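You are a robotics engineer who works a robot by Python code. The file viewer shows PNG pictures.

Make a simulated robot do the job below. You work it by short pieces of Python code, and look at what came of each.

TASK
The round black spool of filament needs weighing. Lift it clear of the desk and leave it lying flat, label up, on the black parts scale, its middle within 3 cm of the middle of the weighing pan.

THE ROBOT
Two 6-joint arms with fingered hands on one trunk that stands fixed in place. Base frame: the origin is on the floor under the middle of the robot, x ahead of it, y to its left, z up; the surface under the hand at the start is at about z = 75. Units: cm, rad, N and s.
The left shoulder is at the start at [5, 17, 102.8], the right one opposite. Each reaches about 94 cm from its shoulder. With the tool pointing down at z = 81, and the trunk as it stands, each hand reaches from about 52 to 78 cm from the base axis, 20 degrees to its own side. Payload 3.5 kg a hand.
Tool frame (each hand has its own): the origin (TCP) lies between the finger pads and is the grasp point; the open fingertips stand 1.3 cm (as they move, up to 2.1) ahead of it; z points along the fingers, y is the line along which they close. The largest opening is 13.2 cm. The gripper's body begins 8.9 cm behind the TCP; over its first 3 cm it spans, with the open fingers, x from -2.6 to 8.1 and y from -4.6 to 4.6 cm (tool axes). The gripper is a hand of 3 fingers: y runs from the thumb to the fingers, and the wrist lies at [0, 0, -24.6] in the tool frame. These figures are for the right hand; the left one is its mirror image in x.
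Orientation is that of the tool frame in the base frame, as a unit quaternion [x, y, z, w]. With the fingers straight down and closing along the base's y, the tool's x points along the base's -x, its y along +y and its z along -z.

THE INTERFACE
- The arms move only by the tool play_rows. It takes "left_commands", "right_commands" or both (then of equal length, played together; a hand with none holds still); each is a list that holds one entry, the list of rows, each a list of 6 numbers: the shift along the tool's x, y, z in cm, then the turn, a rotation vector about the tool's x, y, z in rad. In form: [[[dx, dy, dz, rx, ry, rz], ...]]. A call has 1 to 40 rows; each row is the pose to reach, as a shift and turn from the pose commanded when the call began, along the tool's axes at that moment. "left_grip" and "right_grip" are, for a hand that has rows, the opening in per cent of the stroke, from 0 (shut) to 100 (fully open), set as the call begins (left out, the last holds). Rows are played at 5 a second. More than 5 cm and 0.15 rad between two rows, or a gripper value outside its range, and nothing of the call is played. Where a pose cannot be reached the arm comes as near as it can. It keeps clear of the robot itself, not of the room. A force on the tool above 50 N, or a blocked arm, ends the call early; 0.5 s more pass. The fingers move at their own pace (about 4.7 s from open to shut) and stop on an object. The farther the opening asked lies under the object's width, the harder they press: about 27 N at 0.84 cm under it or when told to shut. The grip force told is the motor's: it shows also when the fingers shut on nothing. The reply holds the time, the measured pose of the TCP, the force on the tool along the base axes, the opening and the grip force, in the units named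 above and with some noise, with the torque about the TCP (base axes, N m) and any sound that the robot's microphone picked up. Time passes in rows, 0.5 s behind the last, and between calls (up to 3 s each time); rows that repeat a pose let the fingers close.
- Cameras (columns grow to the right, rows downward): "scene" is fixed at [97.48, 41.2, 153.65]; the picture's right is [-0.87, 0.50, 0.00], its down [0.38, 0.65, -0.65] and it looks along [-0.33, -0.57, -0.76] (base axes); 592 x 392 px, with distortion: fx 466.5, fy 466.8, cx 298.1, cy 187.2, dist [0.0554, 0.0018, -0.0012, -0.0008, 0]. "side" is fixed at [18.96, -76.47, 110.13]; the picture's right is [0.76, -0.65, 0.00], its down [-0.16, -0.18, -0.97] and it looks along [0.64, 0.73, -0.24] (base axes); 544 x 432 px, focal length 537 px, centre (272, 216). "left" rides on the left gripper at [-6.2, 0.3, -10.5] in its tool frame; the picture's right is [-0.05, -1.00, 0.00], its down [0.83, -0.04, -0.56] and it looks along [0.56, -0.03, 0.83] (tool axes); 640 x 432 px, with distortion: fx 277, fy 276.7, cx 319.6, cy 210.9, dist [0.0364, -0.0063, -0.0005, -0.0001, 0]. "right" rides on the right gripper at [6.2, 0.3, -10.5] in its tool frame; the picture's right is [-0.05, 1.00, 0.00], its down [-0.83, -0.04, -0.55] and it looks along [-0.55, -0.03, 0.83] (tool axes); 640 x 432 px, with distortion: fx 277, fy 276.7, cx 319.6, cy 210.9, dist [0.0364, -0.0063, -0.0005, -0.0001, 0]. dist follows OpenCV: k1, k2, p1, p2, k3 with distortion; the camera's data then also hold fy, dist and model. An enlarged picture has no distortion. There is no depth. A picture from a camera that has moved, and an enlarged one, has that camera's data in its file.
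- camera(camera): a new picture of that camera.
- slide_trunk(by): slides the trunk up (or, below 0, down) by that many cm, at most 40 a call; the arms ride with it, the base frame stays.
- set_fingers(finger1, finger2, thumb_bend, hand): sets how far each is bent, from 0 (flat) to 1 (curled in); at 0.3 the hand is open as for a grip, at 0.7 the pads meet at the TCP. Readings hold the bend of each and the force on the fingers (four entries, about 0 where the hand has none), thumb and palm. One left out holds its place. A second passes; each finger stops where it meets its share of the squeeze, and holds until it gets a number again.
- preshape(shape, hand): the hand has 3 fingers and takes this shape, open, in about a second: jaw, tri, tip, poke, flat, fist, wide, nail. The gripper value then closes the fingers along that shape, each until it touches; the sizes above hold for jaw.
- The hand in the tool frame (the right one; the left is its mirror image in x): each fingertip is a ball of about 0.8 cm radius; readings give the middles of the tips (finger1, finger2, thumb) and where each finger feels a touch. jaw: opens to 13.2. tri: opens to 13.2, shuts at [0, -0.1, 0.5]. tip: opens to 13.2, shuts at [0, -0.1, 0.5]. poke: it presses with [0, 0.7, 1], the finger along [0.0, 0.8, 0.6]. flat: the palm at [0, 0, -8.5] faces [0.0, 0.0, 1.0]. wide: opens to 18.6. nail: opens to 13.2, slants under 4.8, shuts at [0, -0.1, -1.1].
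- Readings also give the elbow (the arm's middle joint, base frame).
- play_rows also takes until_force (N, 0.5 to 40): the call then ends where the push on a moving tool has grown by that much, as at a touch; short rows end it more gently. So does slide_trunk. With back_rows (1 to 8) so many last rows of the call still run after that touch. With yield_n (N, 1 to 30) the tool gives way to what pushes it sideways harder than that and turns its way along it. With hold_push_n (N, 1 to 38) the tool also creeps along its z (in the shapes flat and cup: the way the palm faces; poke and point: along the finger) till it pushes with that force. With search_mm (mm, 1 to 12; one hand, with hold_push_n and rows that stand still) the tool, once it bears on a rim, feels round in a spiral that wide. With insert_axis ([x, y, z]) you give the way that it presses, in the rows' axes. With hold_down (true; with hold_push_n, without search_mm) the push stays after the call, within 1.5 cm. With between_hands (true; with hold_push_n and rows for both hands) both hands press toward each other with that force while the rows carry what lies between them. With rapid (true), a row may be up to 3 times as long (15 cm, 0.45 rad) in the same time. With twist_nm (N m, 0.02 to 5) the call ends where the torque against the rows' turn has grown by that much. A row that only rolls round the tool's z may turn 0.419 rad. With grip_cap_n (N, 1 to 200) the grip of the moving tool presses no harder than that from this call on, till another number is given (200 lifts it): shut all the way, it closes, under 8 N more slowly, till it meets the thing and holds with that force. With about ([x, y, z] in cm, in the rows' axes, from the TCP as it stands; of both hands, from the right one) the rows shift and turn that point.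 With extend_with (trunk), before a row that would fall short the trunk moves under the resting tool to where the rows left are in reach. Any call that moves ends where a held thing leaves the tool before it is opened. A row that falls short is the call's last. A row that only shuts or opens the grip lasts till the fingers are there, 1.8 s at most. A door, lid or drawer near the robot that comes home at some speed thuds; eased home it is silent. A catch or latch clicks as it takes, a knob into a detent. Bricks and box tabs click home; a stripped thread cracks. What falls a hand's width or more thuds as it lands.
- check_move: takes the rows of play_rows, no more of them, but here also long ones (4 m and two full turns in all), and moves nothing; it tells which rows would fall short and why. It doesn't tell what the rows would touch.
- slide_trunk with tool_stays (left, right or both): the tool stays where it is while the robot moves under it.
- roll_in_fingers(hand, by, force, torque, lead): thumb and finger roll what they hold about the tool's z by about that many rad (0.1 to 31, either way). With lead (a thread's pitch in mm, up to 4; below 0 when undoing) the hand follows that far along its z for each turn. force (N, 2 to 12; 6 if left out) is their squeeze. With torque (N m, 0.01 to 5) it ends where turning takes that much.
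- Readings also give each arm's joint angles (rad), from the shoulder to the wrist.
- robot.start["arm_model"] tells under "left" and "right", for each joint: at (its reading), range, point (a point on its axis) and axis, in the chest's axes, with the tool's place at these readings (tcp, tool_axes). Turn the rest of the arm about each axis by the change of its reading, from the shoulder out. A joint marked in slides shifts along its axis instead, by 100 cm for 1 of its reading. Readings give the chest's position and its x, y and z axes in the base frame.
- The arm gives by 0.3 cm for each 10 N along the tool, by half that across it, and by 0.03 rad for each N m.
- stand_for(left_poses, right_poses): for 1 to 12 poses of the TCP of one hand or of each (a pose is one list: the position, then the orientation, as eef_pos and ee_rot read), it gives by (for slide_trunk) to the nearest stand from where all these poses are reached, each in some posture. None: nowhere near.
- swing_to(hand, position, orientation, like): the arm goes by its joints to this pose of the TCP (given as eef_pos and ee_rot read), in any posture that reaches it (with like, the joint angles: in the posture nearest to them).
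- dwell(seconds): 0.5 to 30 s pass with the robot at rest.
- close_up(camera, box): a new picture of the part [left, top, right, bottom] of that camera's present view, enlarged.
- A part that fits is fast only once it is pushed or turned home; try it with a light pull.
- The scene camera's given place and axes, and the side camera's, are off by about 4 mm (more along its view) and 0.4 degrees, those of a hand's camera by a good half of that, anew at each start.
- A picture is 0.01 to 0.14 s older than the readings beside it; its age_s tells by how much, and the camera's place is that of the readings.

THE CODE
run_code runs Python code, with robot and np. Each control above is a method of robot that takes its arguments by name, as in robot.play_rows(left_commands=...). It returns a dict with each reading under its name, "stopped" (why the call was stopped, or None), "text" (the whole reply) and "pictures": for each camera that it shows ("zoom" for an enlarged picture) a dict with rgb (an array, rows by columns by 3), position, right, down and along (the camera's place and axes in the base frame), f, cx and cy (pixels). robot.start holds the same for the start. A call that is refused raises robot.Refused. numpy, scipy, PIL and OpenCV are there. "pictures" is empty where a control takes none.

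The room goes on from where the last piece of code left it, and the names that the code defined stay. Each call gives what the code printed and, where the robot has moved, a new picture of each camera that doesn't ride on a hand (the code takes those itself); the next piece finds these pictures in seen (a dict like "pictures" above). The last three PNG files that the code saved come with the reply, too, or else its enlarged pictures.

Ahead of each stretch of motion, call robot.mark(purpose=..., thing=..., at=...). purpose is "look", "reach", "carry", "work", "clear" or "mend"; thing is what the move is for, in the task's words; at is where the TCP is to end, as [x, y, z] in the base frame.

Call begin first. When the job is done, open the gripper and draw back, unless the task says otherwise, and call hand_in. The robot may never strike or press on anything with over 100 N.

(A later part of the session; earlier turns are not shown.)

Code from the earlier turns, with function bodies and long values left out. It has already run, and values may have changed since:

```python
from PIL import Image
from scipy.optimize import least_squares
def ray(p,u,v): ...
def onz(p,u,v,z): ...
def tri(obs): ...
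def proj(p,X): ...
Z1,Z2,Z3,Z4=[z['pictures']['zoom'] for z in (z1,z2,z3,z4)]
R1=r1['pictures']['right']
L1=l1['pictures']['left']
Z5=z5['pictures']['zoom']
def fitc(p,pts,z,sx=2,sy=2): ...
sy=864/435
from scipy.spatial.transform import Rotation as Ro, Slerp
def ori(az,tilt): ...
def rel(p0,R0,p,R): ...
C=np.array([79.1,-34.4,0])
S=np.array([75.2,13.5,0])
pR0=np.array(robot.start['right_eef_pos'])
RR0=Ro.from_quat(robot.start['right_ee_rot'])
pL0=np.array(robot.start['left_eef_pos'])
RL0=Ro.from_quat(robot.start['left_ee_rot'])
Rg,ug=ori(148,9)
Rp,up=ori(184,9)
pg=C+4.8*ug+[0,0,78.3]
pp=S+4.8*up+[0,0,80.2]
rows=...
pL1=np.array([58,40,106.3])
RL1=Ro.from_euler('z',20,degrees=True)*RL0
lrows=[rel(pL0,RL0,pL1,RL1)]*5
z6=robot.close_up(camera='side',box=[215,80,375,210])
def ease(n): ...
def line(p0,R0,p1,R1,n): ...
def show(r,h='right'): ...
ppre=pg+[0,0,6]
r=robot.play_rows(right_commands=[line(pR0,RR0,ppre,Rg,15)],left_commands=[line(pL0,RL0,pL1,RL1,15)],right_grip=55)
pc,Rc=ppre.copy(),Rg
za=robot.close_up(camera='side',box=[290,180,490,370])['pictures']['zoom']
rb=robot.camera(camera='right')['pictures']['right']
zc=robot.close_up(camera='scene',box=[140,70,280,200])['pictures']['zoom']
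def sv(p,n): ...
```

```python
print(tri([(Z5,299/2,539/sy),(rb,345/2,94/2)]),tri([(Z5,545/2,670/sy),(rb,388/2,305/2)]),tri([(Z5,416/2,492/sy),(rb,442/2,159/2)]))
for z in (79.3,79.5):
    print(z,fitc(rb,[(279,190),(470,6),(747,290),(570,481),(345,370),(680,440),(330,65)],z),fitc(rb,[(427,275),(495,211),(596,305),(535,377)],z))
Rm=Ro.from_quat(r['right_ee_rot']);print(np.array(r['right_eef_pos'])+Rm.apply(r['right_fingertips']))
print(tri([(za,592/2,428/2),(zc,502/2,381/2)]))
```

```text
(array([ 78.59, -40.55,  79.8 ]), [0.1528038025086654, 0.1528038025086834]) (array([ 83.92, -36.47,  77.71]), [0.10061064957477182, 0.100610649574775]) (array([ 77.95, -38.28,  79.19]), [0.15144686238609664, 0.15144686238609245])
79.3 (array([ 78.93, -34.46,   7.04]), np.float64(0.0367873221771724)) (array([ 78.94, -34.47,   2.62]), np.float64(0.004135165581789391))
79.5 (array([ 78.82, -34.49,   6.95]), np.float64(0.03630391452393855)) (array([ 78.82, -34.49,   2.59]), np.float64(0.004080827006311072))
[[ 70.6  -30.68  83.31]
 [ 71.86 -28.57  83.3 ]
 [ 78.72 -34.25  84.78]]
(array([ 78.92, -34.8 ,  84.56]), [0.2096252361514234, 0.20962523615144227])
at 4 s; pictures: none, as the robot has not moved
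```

```python
C=np.array([78.9,-34.45,0])
pg=C+4.6*ug+[0.05,0,78.1]
robot.mark(purpose='reach',thing='the round black spool of filament',at=[float(x) for x in pg])
r=robot.play_rows(right_commands=[line(pc,Rc,pg,Rg,8)],until_force=8)
show(r)
if r['stopped'] is None:
    pc=pg.copy()
    r=robot.play_rows(right_commands=[[[0]*6]],right_grip=0,grip_cap_n=25)
    show(r)
za=robot.close_up(camera='side',box=[300,220,480,370])['pictures']['zoom']
rb=robot.camera(camera='right')['pictures']['right']
zc=robot.close_up(camera='scene',box=[140,85,270,200])['pictures']['zoom']
sv(za,'a.png');sv(rb,'b.png');sv(zc,'c.png')
```

```text
stopped: None t 7.5
time: 7.5
right_eef_pos: [74.97, -32.0, 78.23]
right_ee_rot: [-0.484, 0.872, -0.068, 0.038]
right_wrist_force: [0.7, 0.4, -1.2]
right_torque: [0.01, 0.02, -0.02]
right_grip_width: 7.21
right_finger_force: 0.0
right_shape: jaw
right_bend: [0.48, 0.48, 0.48]
right_finger forces: [0.0, 0.1, 0.1, 0.0, 0.0, 0.1]
right_fingertips: [[1.28, 4.45, 0.46], [-1.18, 4.5, 0.47], [0.02, -4.45, 0.38]]
right_joint angles: [0.194, 1.569, 0.0, 0.26, -0.054, -1.422, -2.773]
right_elbow: [61.86, -28.16, 102.56]
right joints allow a turn about the tool's z of: [5.76, -0.175]
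trunk travel left (down, up): [-51.3, 19.7]
chest position: [-0.05, 0.06, 102.59]
chest axes: [[1.0, 0.0, -0.0003], [0.0, 1.0, -0.0001], [0.0003, 0.0001, 1.0]]
stopped: None t 9.8
time: 9.8
right_eef_pos: [75.06, -32.13, 78.09]
right_ee_rot: [-0.484, 0.872, -0.065, 0.038]
right_wrist_force: [1.2, -0.1, -0.1]
right_mean force: [0.0, 0.0, -0.03]
right_torque: [0.04, 0.07, 0.04]
right_grip_width: 3.71
right_finger_force: 21.2
right_shape: jaw
right_bend: [0.6, 0.58, 0.59]
right_finger forces: [8.3, 9.0, 0.0, 0.0, 17.3, 0.0]
right_fingertips: [[1.2, 2.54, 0.52], [-1.23, 2.79, 0.63], [0.0, -2.59, 0.4]]
right_touch: [[1.12, 2.01, 0.66], [-1.04, 2.29, 0.58], [0.07, -2.07, 0.27]]
right_joint angles: [0.194, 1.569, 0.0, 0.26, -0.052, -1.424, -2.775]
right_elbow: [62.32, -28.06, 102.72]
right joints allow a turn about the tool's z of: [5.76, -0.175]
trunk travel left (down, up): [-51.3, 19.7]
chest position: [-0.03, 0.06, 102.59]
chest axes: [[1.0, 0.0, -0.0005], [0.0, 1.0, -0.0001], [0.0005, 0.0001, 1.0]]
at 10 s; pictures: scene, side, a.png, b.png, c.png
```

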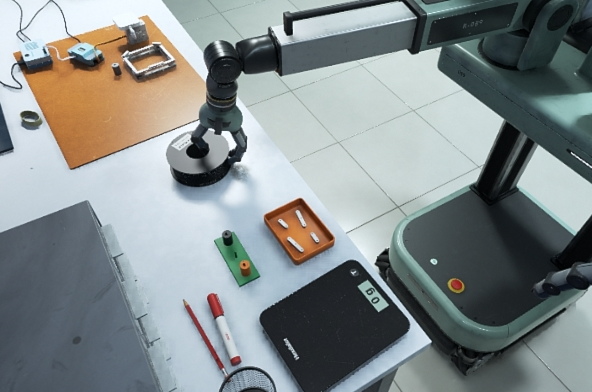

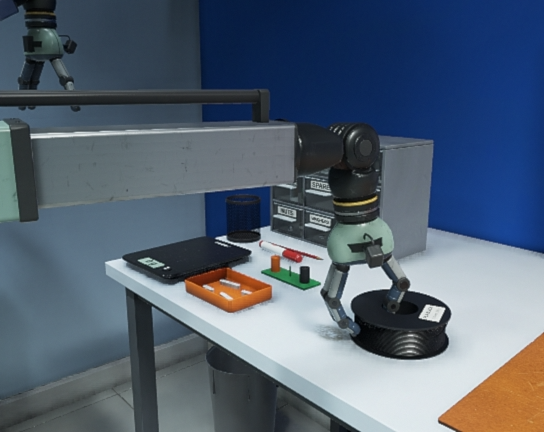

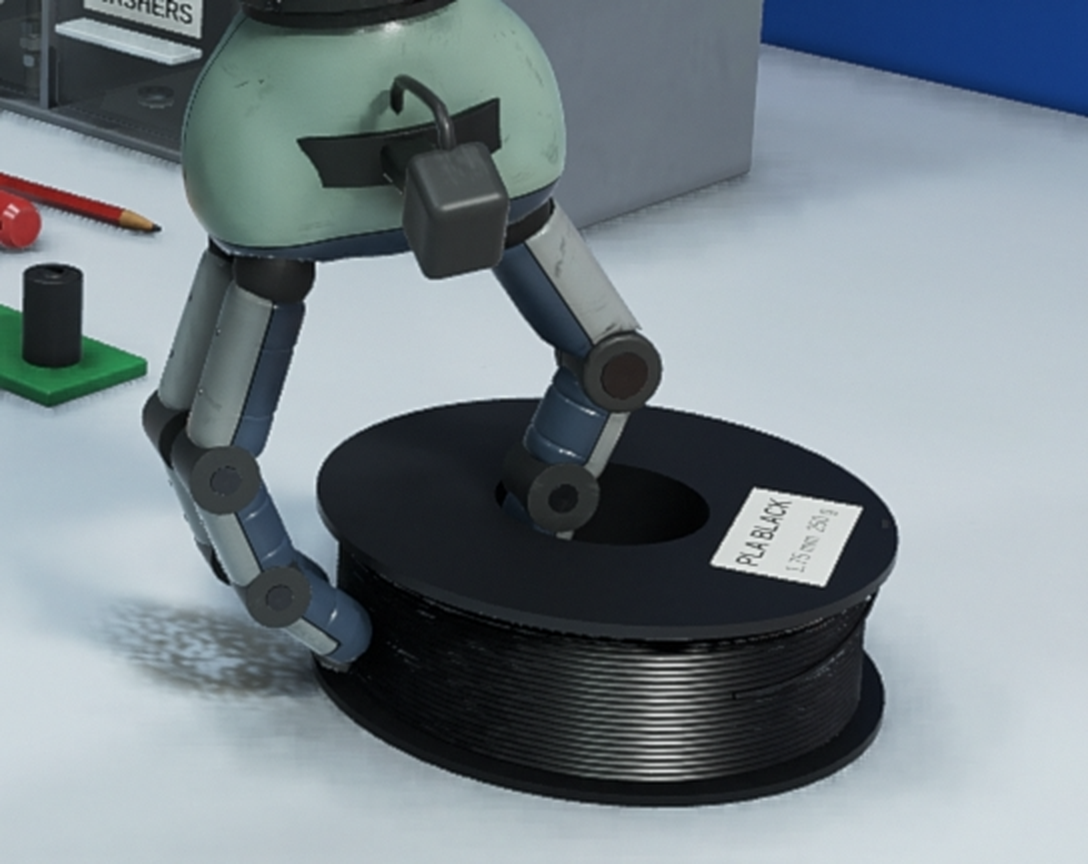

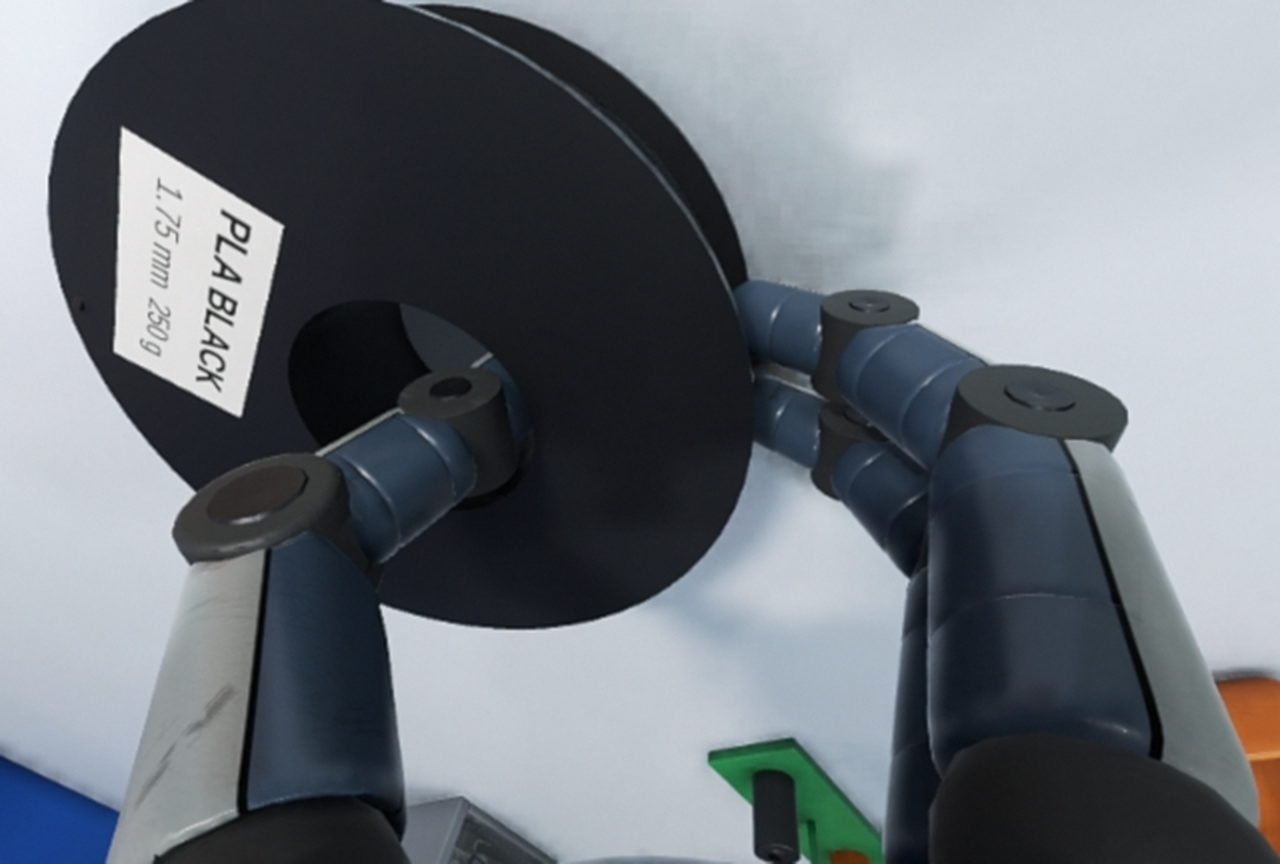

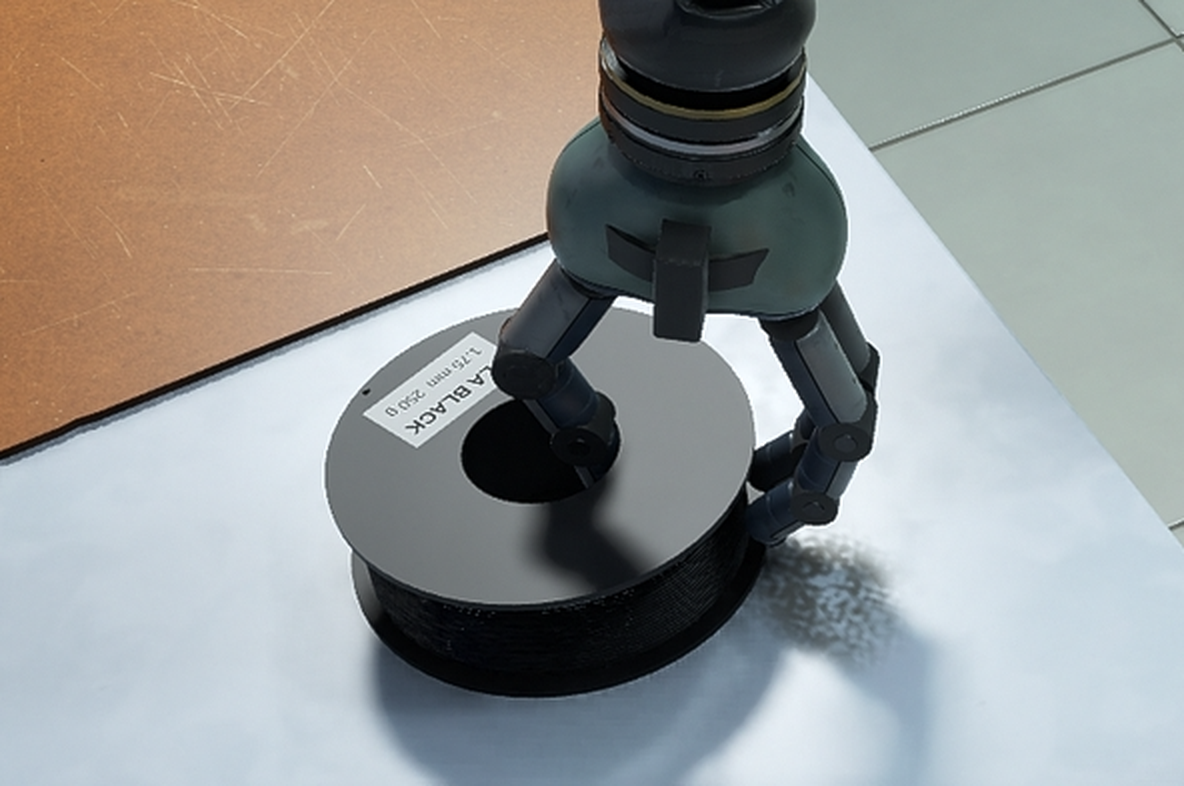

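```python
rb0=rb
pp=S+4.5*up+[0,0,80.0]
robot.mark(purpose='carry',thing='the round black spool of filament',at=[float(x) for x in pp])
pl=pg+[0,0,7.5]
r=robot.play_rows(right_commands=[line(pc,Rc,pl,Rg,8)])
show(r);pc=pl.copy()
za=robot.close_up(camera='side',box=[290,190,490,370])['pictures']['zoom']
rb=robot.camera(camera='right')['pictures']['right']
sv(za,'a.png');sv(rb,'b.png')
```

```text
stopped: None t 11.8
time: 11.8
right_eef_pos: [75.0, -32.01, 85.53]
right_ee_rot: [-0.484, 0.872, -0.067, 0.038]
right_wrist_force: [0.4, 0.1, -4.1]
right_torque: [0.08, 0.15, -0.01]
right_grip_width: 3.69
right_finger_force: 25.4
right_shape: jaw
right_bend: [0.6, 0.58, 0.59]
right_finger forces: [11.6, 11.4, 0.2, 0.0, 22.7, 0.0]
right_fingertips: [[1.2, 2.54, 0.52], [-1.23, 2.79, 0.63], [0.0, -2.59, 0.4]]
right_touch: [[1.09, 1.91, 0.59], [-1.07, 2.36, 0.6], [0.16, -2.06, 0.24]]
right_joint angles: [0.194, 1.679, 0.0, 0.264, -0.054, -1.534, -2.779]
right_elbow: [62.02, -28.35, 109.2]
right joints allow a turn about the tool's z of: [5.76, -0.175]
trunk travel left (down, up): [-51.3, 19.7]
chest position: [-0.02, 0.05, 102.59]
chest axes: [[1.0, 0.0, -0.0006], [0.0, 1.0, 0.0], [0.0006, 0.0, 1.0]]
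at 12 s; pictures: scene, side, a.png, b.png
```

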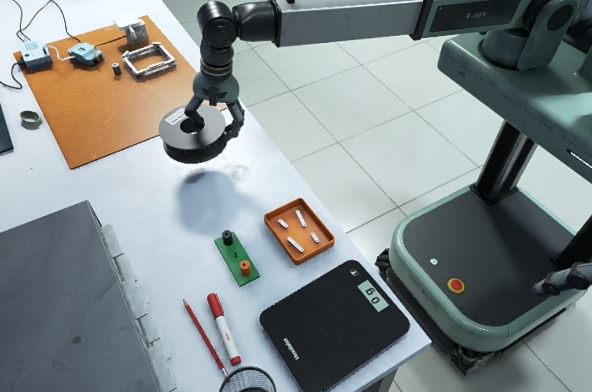

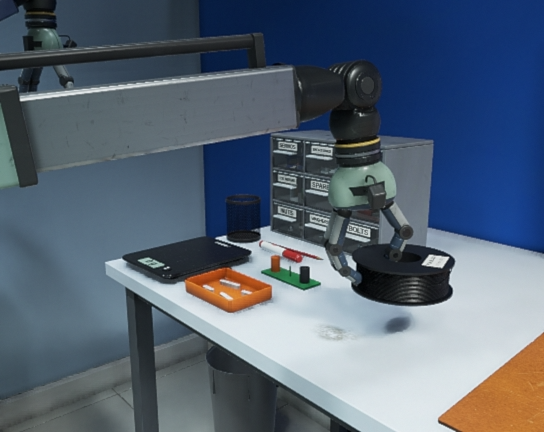

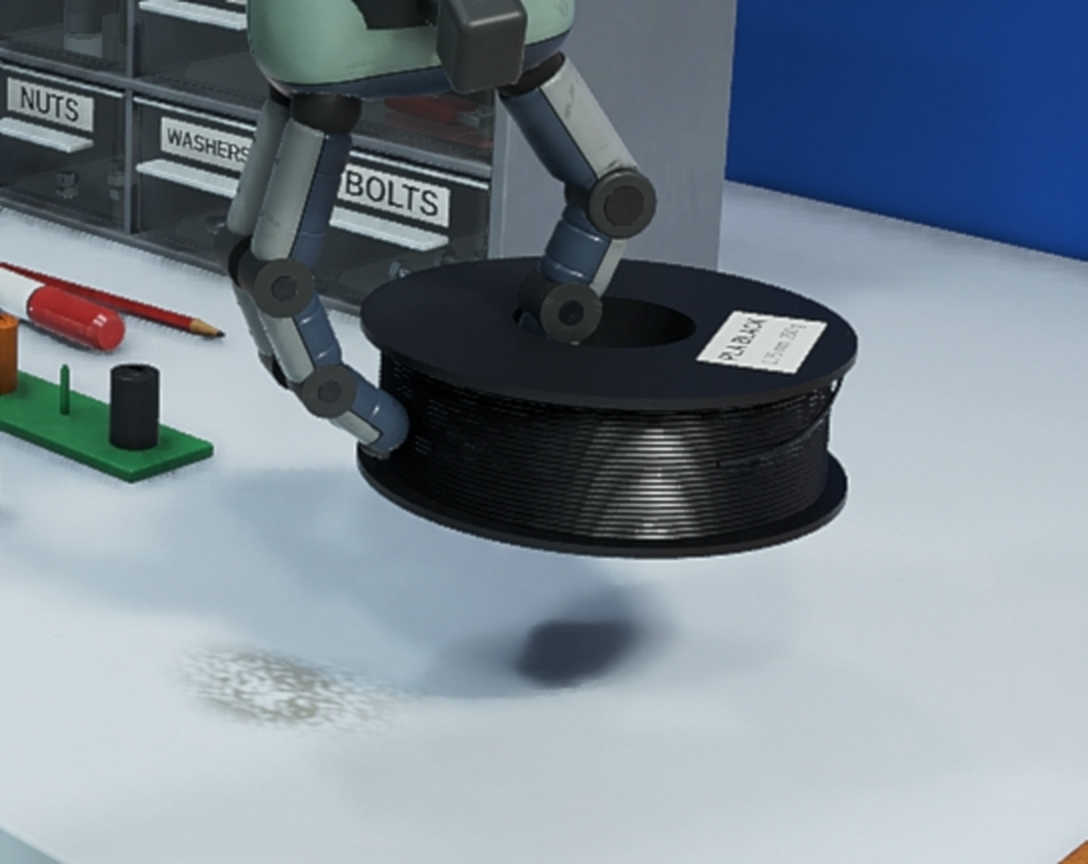

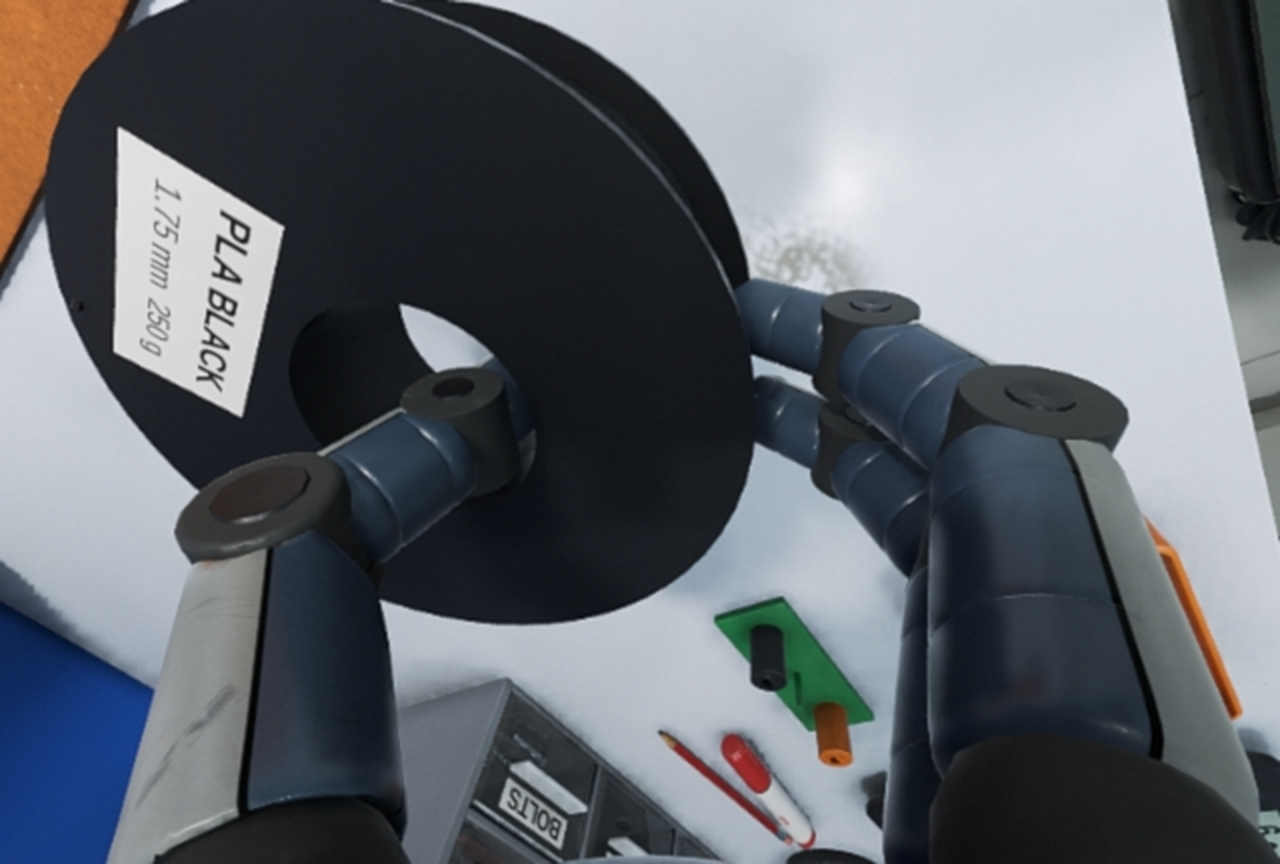

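```python
n=22
t=np.arange(1,n+1)/n
sm=lambda x:(lambda c:c*c*(3-2*c))(np.clip(x,0,1))
sh=sm(t/0.86);sz=sm((t-0.62)/0.38)
ph=pp+[0,0,1.5]
sl=Slerp([0,1],Ro.concatenate([Rc,Rp]))
P=[np.array([*(pc[:2]+(ph[:2]-pc[:2])*a),pc[2]+(ph[2]-pc[2])*b]) for a,b in zip(sh,sz)]
rows=[rel(pc,Rc,p,sl(a)) for p,a in zip(P,sh)]
ck=robot.check_move(right_commands=[rows])['text'];print(ck)
if ck.startswith('every row'):
    r=robot.play_rows(right_commands=[rows]);show(r);pc,Rc=ph.copy(),Rp
    za=robot.close_up(camera='side',box=[100,180,280,320])['pictures']['zoom']
    rb=robot.camera(camera='right')['pictures']['right']
    zc=robot.close_up(camera='scene',box=[245,245,425,392])['pictures']['zoom']
    sv(za,'a.png');sv(rb,'b.png');sv(zc,'c.png')
```

```text
every row is in reach
right fingertips at the last pose, as now bent (base frame): [[68.4, 11.8, 80.7], [67.9, 14.2, 80.6], [73.3, 13.4, 81.6]]
stopped: stopped in row 6 (right hand): the held thing left the tool; the commanded pose is now the measured one t 13.4
time: 13.4
right_eef_pos: [74.06, -22.5, 85.85]
right_ee_rot: [-0.537, 0.84, -0.069, 0.042]
right_wrist_force: [0.4, -0.7, -0.2]
right_torque: [0.01, -0.01, 0.02]
right_grip_width: 0.54
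right_finger_force: 0.2
right_shape: jaw
right_bend: [0.68, 0.68, 0.69]
right_finger forces: [0.0, 0.0, 0.0, 0.0, 0.0, 0.0]
right_fingertips: [[1.16, 1.12, 0.47], [-1.17, 1.19, 0.45], [0.06, -1.04, 0.38]]
right_joint angles: [0.059, 1.684, 0.0, 0.241, -0.061, -1.536, -2.77]
right_elbow: [60.55, -20.14, 109.28]
right joints allow a turn about the tool's z of: [5.76, -0.175]
trunk travel left (down, up): [-51.3, 19.7]
chest position: [-0.05, 0.07, 102.59]
chest axes: [[1.0, -0.0001, -0.0003], [0.0001, 1.0, -0.0002], [0.0003, 0.0002, 1.0]]
stopped in row 6 (right hand): the held thing left the tool; the commanded pose is now the measured one
at 14 s; pictures: scene, side, a.png, b.png, c.png
```

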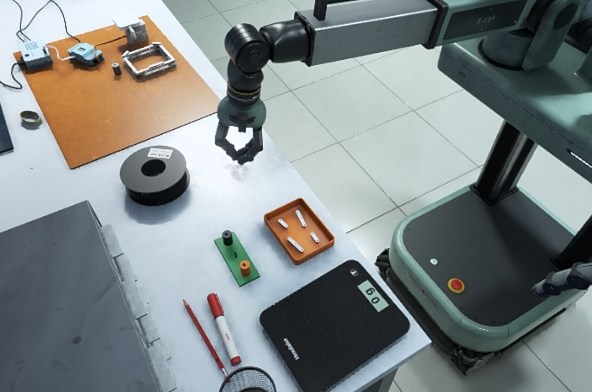

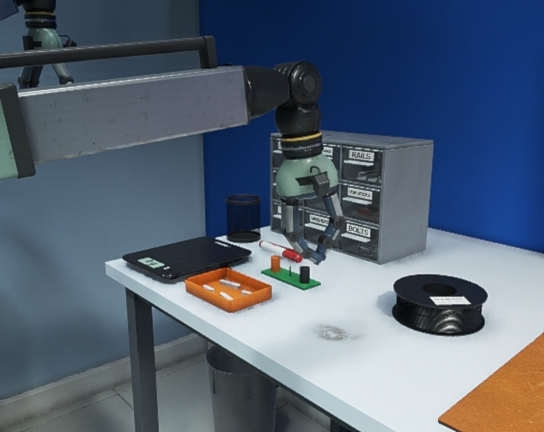

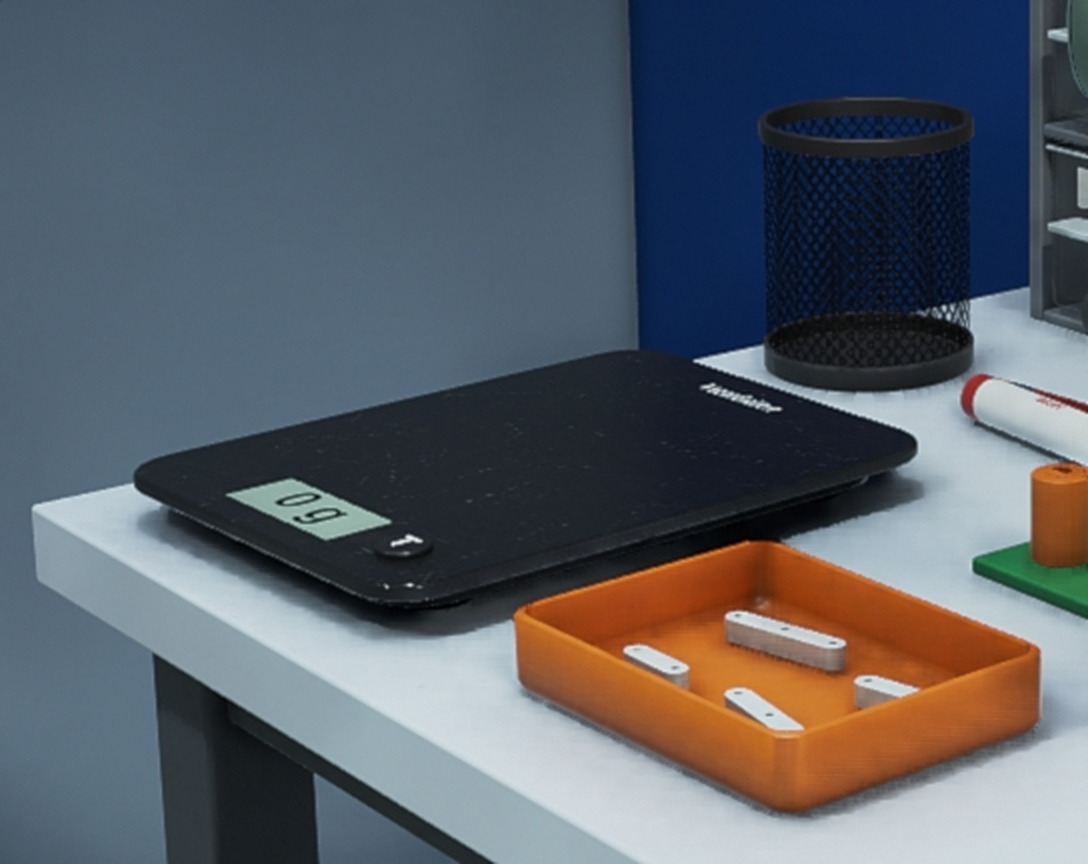

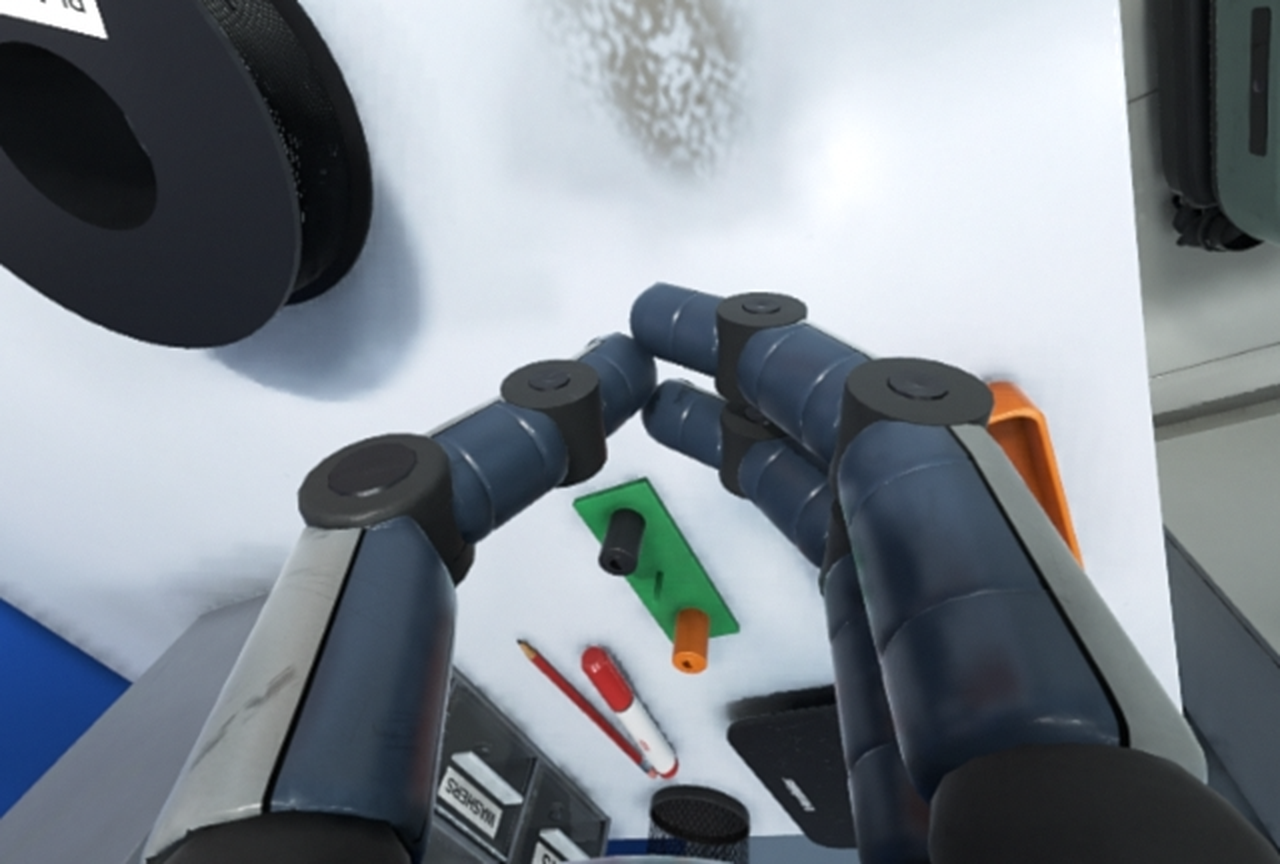

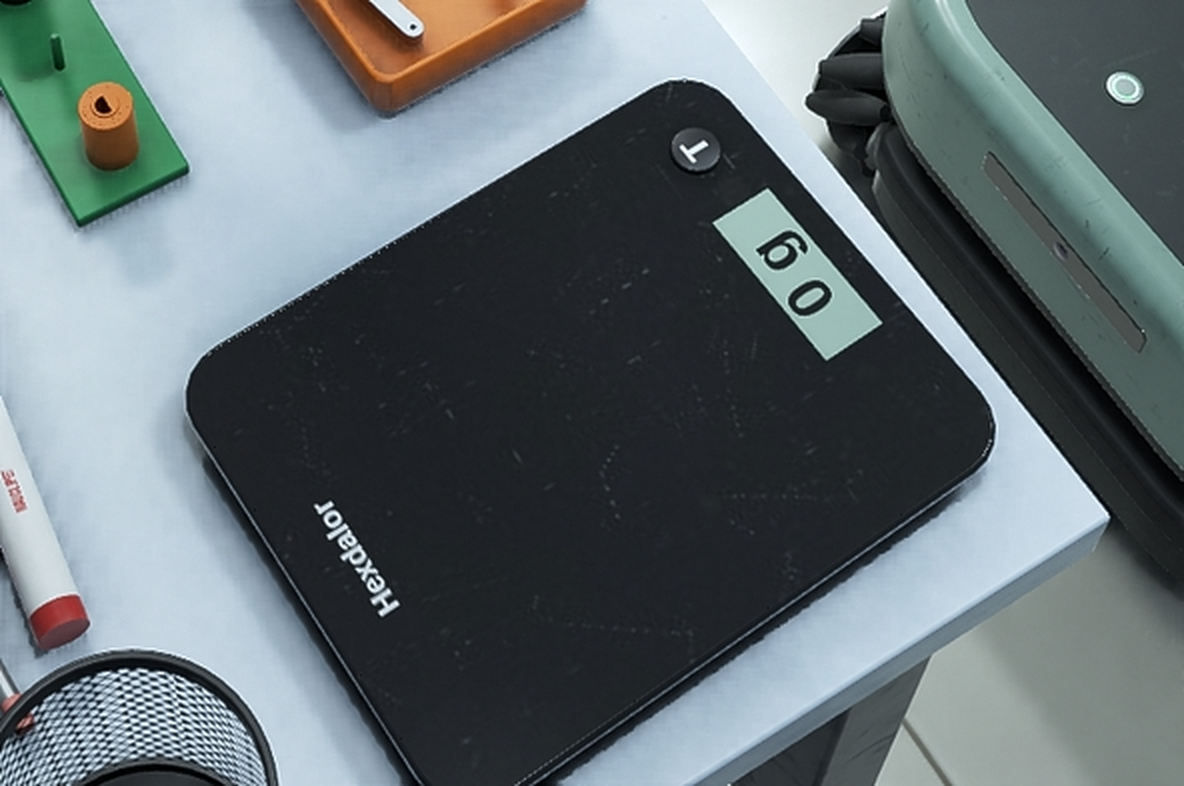

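```python
rstop=r;rb2=rb
Y1=robot.close_up(camera='scene',box=[105,130,205,220])['pictures']['zoom']
Y2=robot.close_up(camera='side',box=[375,255,505,355])['pictures']['zoom']
sv(Y1,'a.png');sv(Y2,'b.png')
a=np.abs(seen['scene']['rgb'].astype(int)-robot.start['pictures']['scene']['rgb'].astype(int)).astype(np.uint8)
b=np.abs(seen['side']['rgb'].astype(int)-robot.start['pictures']['side']['rgb'].astype(int)).astype(np.uint8)
im=np.zeros((432,592+544,3),np.uint8);im[:392,:592]=a;im[:,592:]=b
Image.fromarray(im).save('c.png')
print(fitc(rb2,[(190,348),(300,230),(250,90),(60,305),(270,318)],79.4),fitc(rb2,[(20,42),(157,190),(120,230),(110,95),(30,185)],79.4))
print('drawer box corner',tri([(seen['scene'],87,200),(seen['side'],386,150)]))
```

```text
(array([ 89.3 , -34.42,   7.01]), np.float64(0.10812908093890705)) (array([ 89.4 , -34.53,   2.64]), np.float64(0.02878653221497185))
drawer box corner (array([102.23, -13.66,  98.25]), [0.33448742202445586, 0.33448742202448856])
at 14 s; pictures: a.png, b.png, c.png
```

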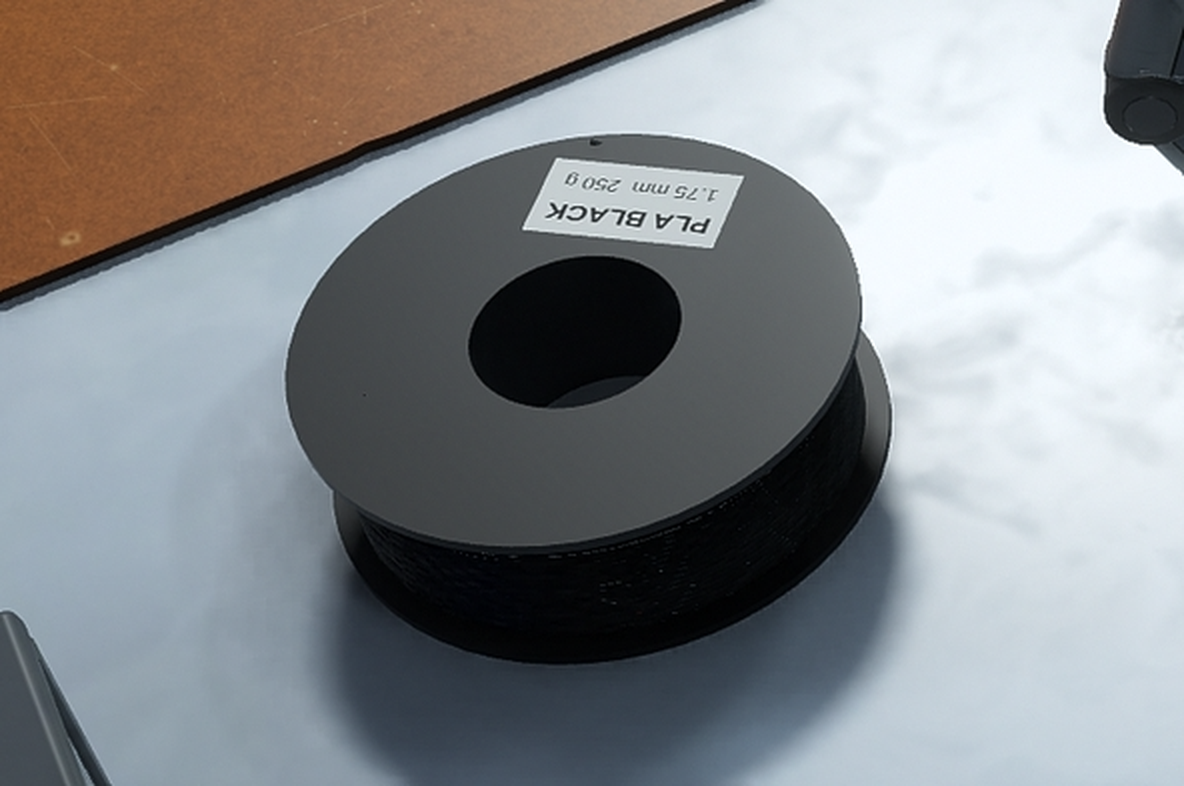

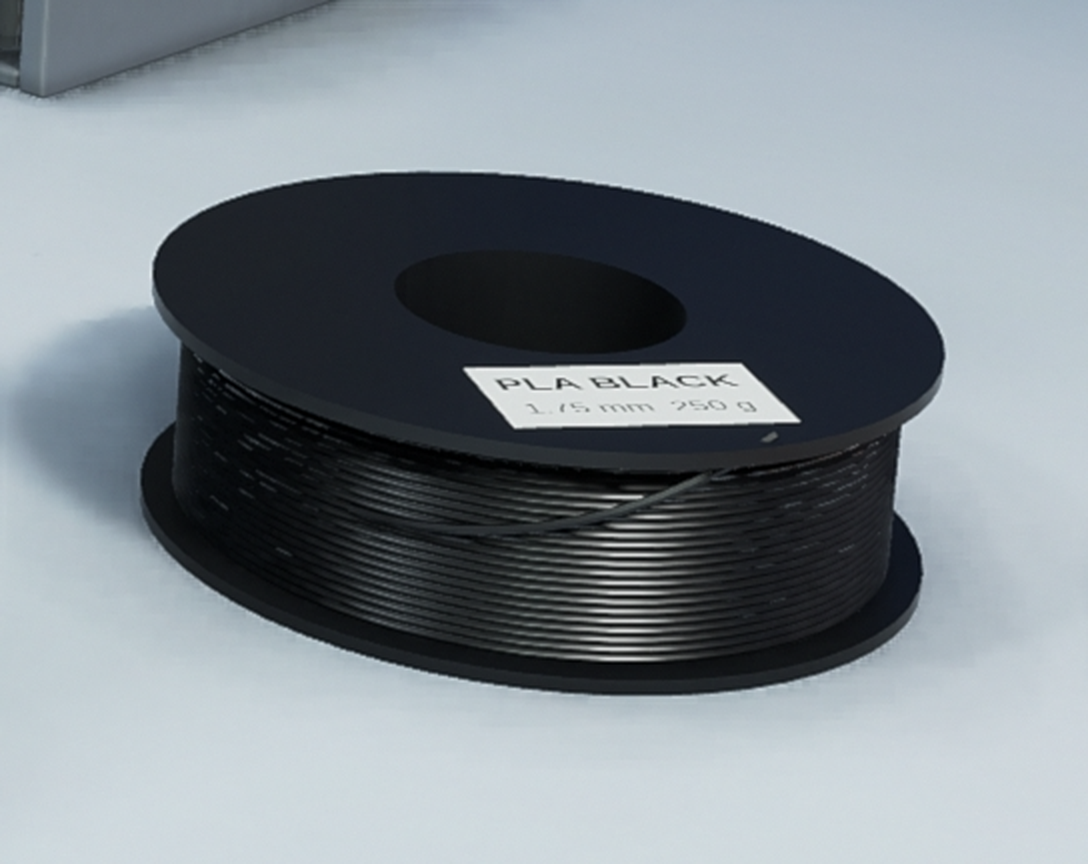

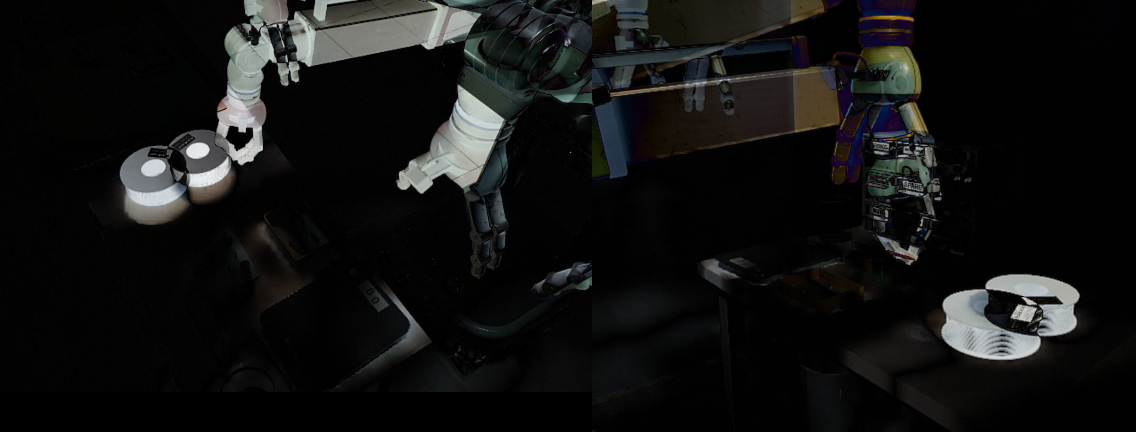

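```python
print(fitc(Y1,[(285,378),(862,300),(630,134),(530,546),(400,200)],79.5),fitc(Y2,[(394,288),(686,315),(510,250),(580,353)],79.5))
# finger joints in the tool frame, from the hand camera
camT=dict(R1);camT['position']=RR0.inv().apply(np.array(R1['position'])-pR0)
for k in ('right','down','along'):camT[k]=RR0.inv().apply(R1[k])
def onx(u,v,x):
    o,d=ray(camT,u/2,v/2);return o+d*(x-o[0])/d[0]
J={}
for w,px in {13.2:[(1068,309),(1140,409),(246,403),(190,520)],7.2:[(965,307),(1130,409),(371,394),(185,515)],3.7:[(869,304),(1039,396),(451,388),(255,493)]}.items():
    J[w]=np.array([onx(*p,x) for p,x in zip(px,(2.25,2.35,1.1,1.2))]);print(w,J[w].tolist().__repr__()[:0],J[w][:,1:].ravel())
def caps(w):
    j=J[w];h=w/2+0.86;out=[]
    for x,tip,d,p in [(1.2,(h,.5),j[0],j[1]),(-1.2,(h,.5),j[0],j[1]),(0,(-h,.4),j[2],j[3])]:
        a=np.array([x,*tip]);b=np.array([x,*d[1:]]);c=np.array([x,*p[1:]])
        pts=[(a+(b-a)*s,.82+.15*s) for s in np.linspace(0,1,8)]+[(b+(c-b)*s,.97+.1*s) for s in np.linspace(0,1,8)]
        out.append((np.array([q for q,_ in pts]),np.array([q for _,q in pts])))
    return out
def sdf(P,c):
    rr=np.linalg.norm(P[:,:2]-c[:2],axis=1);z=P[:,2];best=np.full(len(P),99.)
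    for r0,r1_,z0,z1_ in [(2.6,6.4,74.9,79.4),(2.6,7,79.1,79.4),(2.6,7,74.9,75.2)]:
        dx=np.maximum(r0-rr,rr-r1_);dz=np.maximum(z0-z,z-z1_)
        best=np.minimum(best,np.hypot(np.maximum(dx,0),np.maximum(dz,0))+np.minimum(np.maximum(dx,dz),0))
    return best
def clear(p,R,c,w=7.2):
    o=[];lo=99
    for P,rad in caps(w):
        W=p+R.apply(P);o.append((sdf(W,c)-rad).min());lo=min(lo,(W[:,2]-rad).min()-74.95)
    return np.array(o+[lo])
SH=np.array([4.92,-16.93,102.66]);TH=np.array([0,-4.45,.4])
C2=np.array([89.35,-34.5,0]);er=np.array([*(C2[:2]-SH[:2]),0]);er/=np.linalg.norm(er);et=np.array([-er[1],er[0],0])
def orih(th,roll):
    th=np.radians(th);z=er*np.sin(th)+np.array([0,0,-np.cos(th)]);y0=et;dn=np.cross(y0,z);dn=dn if dn[2]<0 else -dn
    y=y0*np.cos(np.radians(roll))+dn*np.sin(np.radians(roll))
    return Ro.from_matrix(np.stack([np.cross(y,z),y,z],1))
for th,roll in [(43,0),(42,5),(41,10),(40,15),(39,20)]:
    R=orih(th,roll)
    for dep in (0.8,1.1):
        T=C2+0.3*er+0.3*et+[0,0,79.4-dep];p=T-R.apply(TH)
        print(th,roll,dep,'arm',round(np.linalg.norm(p+R.apply([0,0,-24.63])-SH),2),clear(p,R,C2))
```

```text
(array([ 89.67, -34.82,   7.04]), np.float64(0.05050060324660777)) (array([ 89.24, -34.6 ,   2.57]), np.float64(0.005136665671124252))
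13.2  [ 7.1  -1.81  5.95 -4.91 -7.19 -1.64 -5.96 -4.89]
7.2  [ 5.64 -1.5   5.85 -4.9  -4.95 -1.51 -6.1  -4.78]
3.7  [ 4.18 -1.15  5.05 -4.54 -3.48 -1.41 -5.39 -4.38]
43 0 0.8 arm 69.87 [1.8  1.47 0.55 1.94]
43 0 1.1 arm 69.89 [1.97 1.47 0.32 1.64]
42 5 0.8 arm 69.9 [1.92 1.5  0.66 1.44]
42 5 1.1 arm 69.92 [1.92 1.56 0.44 1.14]
41 10 0.8 arm 69.92 [1.72 1.6  0.76 0.96]
41 10 1.1 arm 69.95 [1.55 1.72 0.55 0.66]
40 15 0.8 arm 69.95 [1.37 1.77 0.86 0.53]
40 15 1.1 arm 69.97 [1.24 1.93 0.67 0.23]
39 20 0.8 arm 69.97 [1.06 1.93 0.95 0.12]
39 20 1.1 arm 69.99 [ 0.97  1.93  0.79 -0.18]
at 14 s; pictures: none, as the robot has not moved
```

```python
C2=np.array([89.3,-34.4,0])
Rh=orih(43,8);Th=C2+0.35*er+0.3*et+[0,0,78.3];phk=Th-Rh.apply(TH)
Rg2,ug2=ori(152,8)
Te=Th+12.5*ug2;Te[2]=77.5
N=18
def dragpose(s):
    R=Slerp([0,1],Ro.concatenate([Rh,Rg2]))(s)
    T=Th+(Te-Th)*s
    return T-R.apply(TH),R,T
c=C2.copy()
for i,s in enumerate(np.linspace(0,1,201)):
    p,R,T=dragpose(s)
    P,rad=caps(7.2)[2];W=p+R.apply(P)
    for _ in range(30):
        d=sdf(W,c)-rad;k=d.argmin()
        if d[k]>-0.002:break
        v=W[k,:2]-c[:2];c[:2]+=v/np.linalg.norm(v)*(-d[k])
    if i%20==0:print(round(s,2),p,c[:2],'arm',round(np.linalg.norm(p+R.apply([0,0,-24.63])-SH),2),clear(p,R,c))
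print('thumb from hub centre',(T-c)[:2],ug2)
pc=np.array(rstop['right_eef_pos']);Rc=Ro.from_quat(rstop['right_ee_rot'])
pab=phk+np.array([0,0,3.8])-1.2*er
rows_in=line(pc,Rc,pab,Rh,18)
print(np.round([clear(pc+Rc.apply(w[:3]),Rc*Ro.from_rotvec(w[3:]),C2).min() for w in rows_in],1))
print(np.round([clear(pab+(phk-pab)*s,Rh,C2).min() for s in np.linspace(0,1,8)],2))
print(robot.check_move(right_commands=[rows_in+[rel(pc,Rc,phk,Rh)]+[rel(pc,Rc,*dragpose(s)[:2]) for s in ease(N)]])['text'])
print((Rc.inv()*Rh).magnitude(),(Rh.inv()*Rg2).magnitude())
```

```text
0.0 [ 89.89 -29.72  78.17] [ 89.3 -34.4] arm 69.47 [1.65 1.65 0.46 0.8 ]
0.1 [ 88.31 -29.14  77.91] [ 89.03 -34.35] arm 68.8 [ 1.92  2.24 -0.    0.39]
0.2 [ 86.72 -28.63  77.69] [ 88.02 -33.99] arm 68.27 [ 2.03  2.69 -0.    0.06]
0.3 [ 85.13 -28.17  77.5 ] [ 87.02 -33.55] arm 67.87 [ 2.12  2.67 -0.   -0.19]
0.4 [ 83.56 -27.76  77.35] [ 86.03 -33.04] arm 67.58 [ 2.22  2.64 -0.   -0.35]
0.5 [ 82.   -27.4   77.24] [ 85.06 -32.49] arm 67.38 [ 2.32  2.64 -0.   -0.43]
0.6 [ 80.46 -27.09  77.17] [ 84.1  -31.88] arm 67.27 [ 2.42  2.66 -0.   -0.43]
0.7 [ 78.97 -26.82  77.14] [ 83.14 -31.26] arm 67.21 [ 2.53  2.71  0.   -0.34]
0.8 [ 77.5  -26.59  77.15] [ 82.17 -30.63] arm 67.2 [ 2.67  2.79 -0.   -0.17]
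0.9 [ 76.09 -26.39  77.2 ] [ 81.2  -29.98] arm 67.21 [ 2.82  2.91 -0.    0.07]
1.0 [ 74.73 -26.21  77.28] [ 80.17 -29.27] arm 67.23 [ 2.95  2.98 -0.    0.39]
thumb from hub centre [-1.51  0.97] [-0.88  0.47  0.  ]
[8.8 8.7 8.4 8.  7.2 6.4 5.6 4.9 4.4 4.1 3.7 3.3 3.  2.6 2.4 2.  1.8 1.7]
[1.69 1.49 1.41 1.4  1.27 0.99 0.73 0.46]
every row is in reach
right fingertips at the last pose, as now bent (base frame): [[73.8, -27.1, 76.6], [74.9, -25.0, 76.6], [75.2, -26.5, 76.9]]
1.3392041742222427 1.2995461613202104
at 14 s; pictures: scene, side
```

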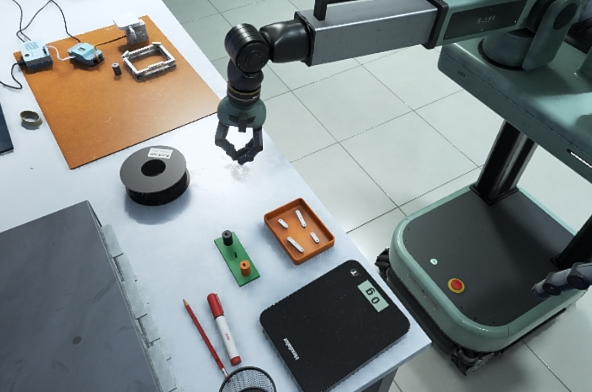

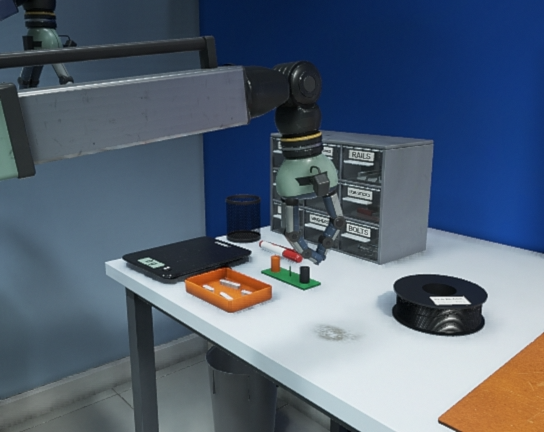

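```python
def ori3(az,slope,lean):
    return ori(az,slope)[0]*Ro.from_rotvec([0,np.radians(lean),0])
yh=Rh.apply([0,1,0]);azh=np.degrees(np.arctan2(yh[1],yh[0]));slh=np.degrees(np.arcsin(-yh[2]))
leh=np.degrees((ori(azh,slh)[0].inv()*Rh).as_rotvec());print(azh,slh,leh);leh=leh[1]
Te=Th+11.2*ug2;Te[2]=77.55
def dragpose(s):
    R=ori3(azh+(152-azh)*s,slh+(8-slh)*s,leh*(1-s))
    T=Th+(Te-Th)*s
    return T-R.apply(TH),R,T
def simdrag(c):
    c=c.copy()
    for i,s in enumerate(np.linspace(0,1,201)):
        p,R,T=dragpose(s)
        P,rad=caps(7.2)[2];W=p+R.apply(P)
        for _ in range(30):
            d=sdf(W,c)-rad;k=d.argmin()
            if d[k]>-0.002:break
            v=W[k,:2]-c[:2];c[:2]+=v/np.linalg.norm(v)*(-d[k])
        if i%20==0:print(round(s,2),p,c[:2],'arm',round(np.linalg.norm(p+R.apply([0,0,-24.63])-SH),2),clear(p,R,c))
    print('thumb from hub centre',(T-c)[:2],ug2)
simdrag(C2)
ck=robot.check_move(right_commands=[rows_in+[rel(pc,Rc,phk,Rh)]+[rel(pc,Rc,*dragpose(s)[:2]) for s in ease(N)]])['text'];print(ck)
if ck.startswith('every row'):
    robot.mark(purpose='mend',thing='the round black spool of filament',at=[float(x) for x in phk])
    r=robot.play_rows(right_commands=[rows_in],right_grip=55);show(r);pc,Rc=pab.copy(),Rh
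    za=robot.close_up(camera='side',box=[330,215,510,355])['pictures']['zoom']
    rb=robot.camera(camera='right')['pictures']['right']
    zc=robot.close_up(camera='scene',box=[105,110,245,220])['pictures']['zoom']
    sv(za,'a.png');sv(rb,'b.png');sv(zc,'c.png')
```

```text
84.11298988848816 5.446475141297059 [  0.   -42.72   0.  ]
0.0 [ 89.89 -29.72  78.17] [ 89.3 -34.4] arm 69.47 [1.65 1.65 0.46 0.8 ]
0.1 [ 88.4  -29.2   78.09] [ 89.19 -34.38] arm 69.16 [ 2.11  2.08 -0.    0.75]
0.2 [ 86.91 -28.74  78.02] [ 88.32 -34.14] arm 69.11 [ 2.41  2.47 -0.    0.7 ]
0.3 [ 85.43 -28.33  77.94] [ 87.46 -33.81] arm 69.22 [ 2.64  2.79 -0.    0.66]
0.4 [ 83.97 -27.98  77.86] [ 86.61 -33.41] arm 69.42 [ 2.81  3.05 -0.    0.62]
0.5 [ 82.53 -27.68  77.77] [ 85.77 -32.9 ] arm 69.61 [ 2.9   3.24 -0.    0.59]
0.6 [ 81.12 -27.43  77.69] [ 84.91 -32.37] arm 69.74 [ 2.97  3.29 -0.    0.55]
0.7 [ 79.75 -27.22  77.6 ] [ 84.1  -31.71] arm 69.73 [ 3.    3.21 -0.    0.52]
0.8 [ 78.41 -27.05  77.51] [ 83.24 -31.02] arm 69.53 [ 3.    3.12 -0.    0.49]
0.9 [ 77.12 -26.92  77.42] [ 82.32 -30.4 ] arm 69.11 [ 2.99  3.05 -0.    0.47]
1.0 [ 75.87 -26.82  77.33] [ 81.36 -29.82] arm 68.44 [2.97 2.99 0.   0.44]
thumb from hub centre [-1.55  0.9 ] [-0.88  0.47  0.  ]
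every row is in reach
right fingertips at the last pose, as now bent (base frame): [[75.0, -27.7, 76.7], [76.1, -25.6, 76.7], [76.4, -27.1, 76.9]]
stopped: None t 18.0
time: 18.0
right_eef_pos: [88.77, -29.55, 81.87]
right_ee_rot: [0.031, 0.93, -0.062, 0.36]
right_wrist_force: [0.2, 0.1, 0.0]
right_torque: [0.01, 0.01, -0.01]
right_grip_width: 7.21
right_finger_force: 0.0
right_shape: jaw
right_bend: [0.48, 0.48, 0.48]
right_finger forces: [0.0, 0.0, 0.0, 0.0, 0.1, 0.0]
right_fingertips: [[1.13, 4.39, 0.48], [-1.21, 4.42, 0.53], [0.04, -4.47, 0.33]]
right_joint angles: [0.134, 1.531, 0.0, 0.26, -0.066, -0.785, -1.609]
right_elbow: [62.27, -24.96, 100.61]
right joints allow a turn about the tool's z of: [4.538, -1.396]
trunk travel left (down, up): [-51.3, 19.7]
chest position: [-0.04, 0.07, 102.59]
chest axes: [[1.0, 0.0, -0.0004], [0.0, 1.0, -0.0002], [0.0004, 0.0002, 1.0]]
at 18 s; pictures: scene, side, a.png, b.png, c.png
```

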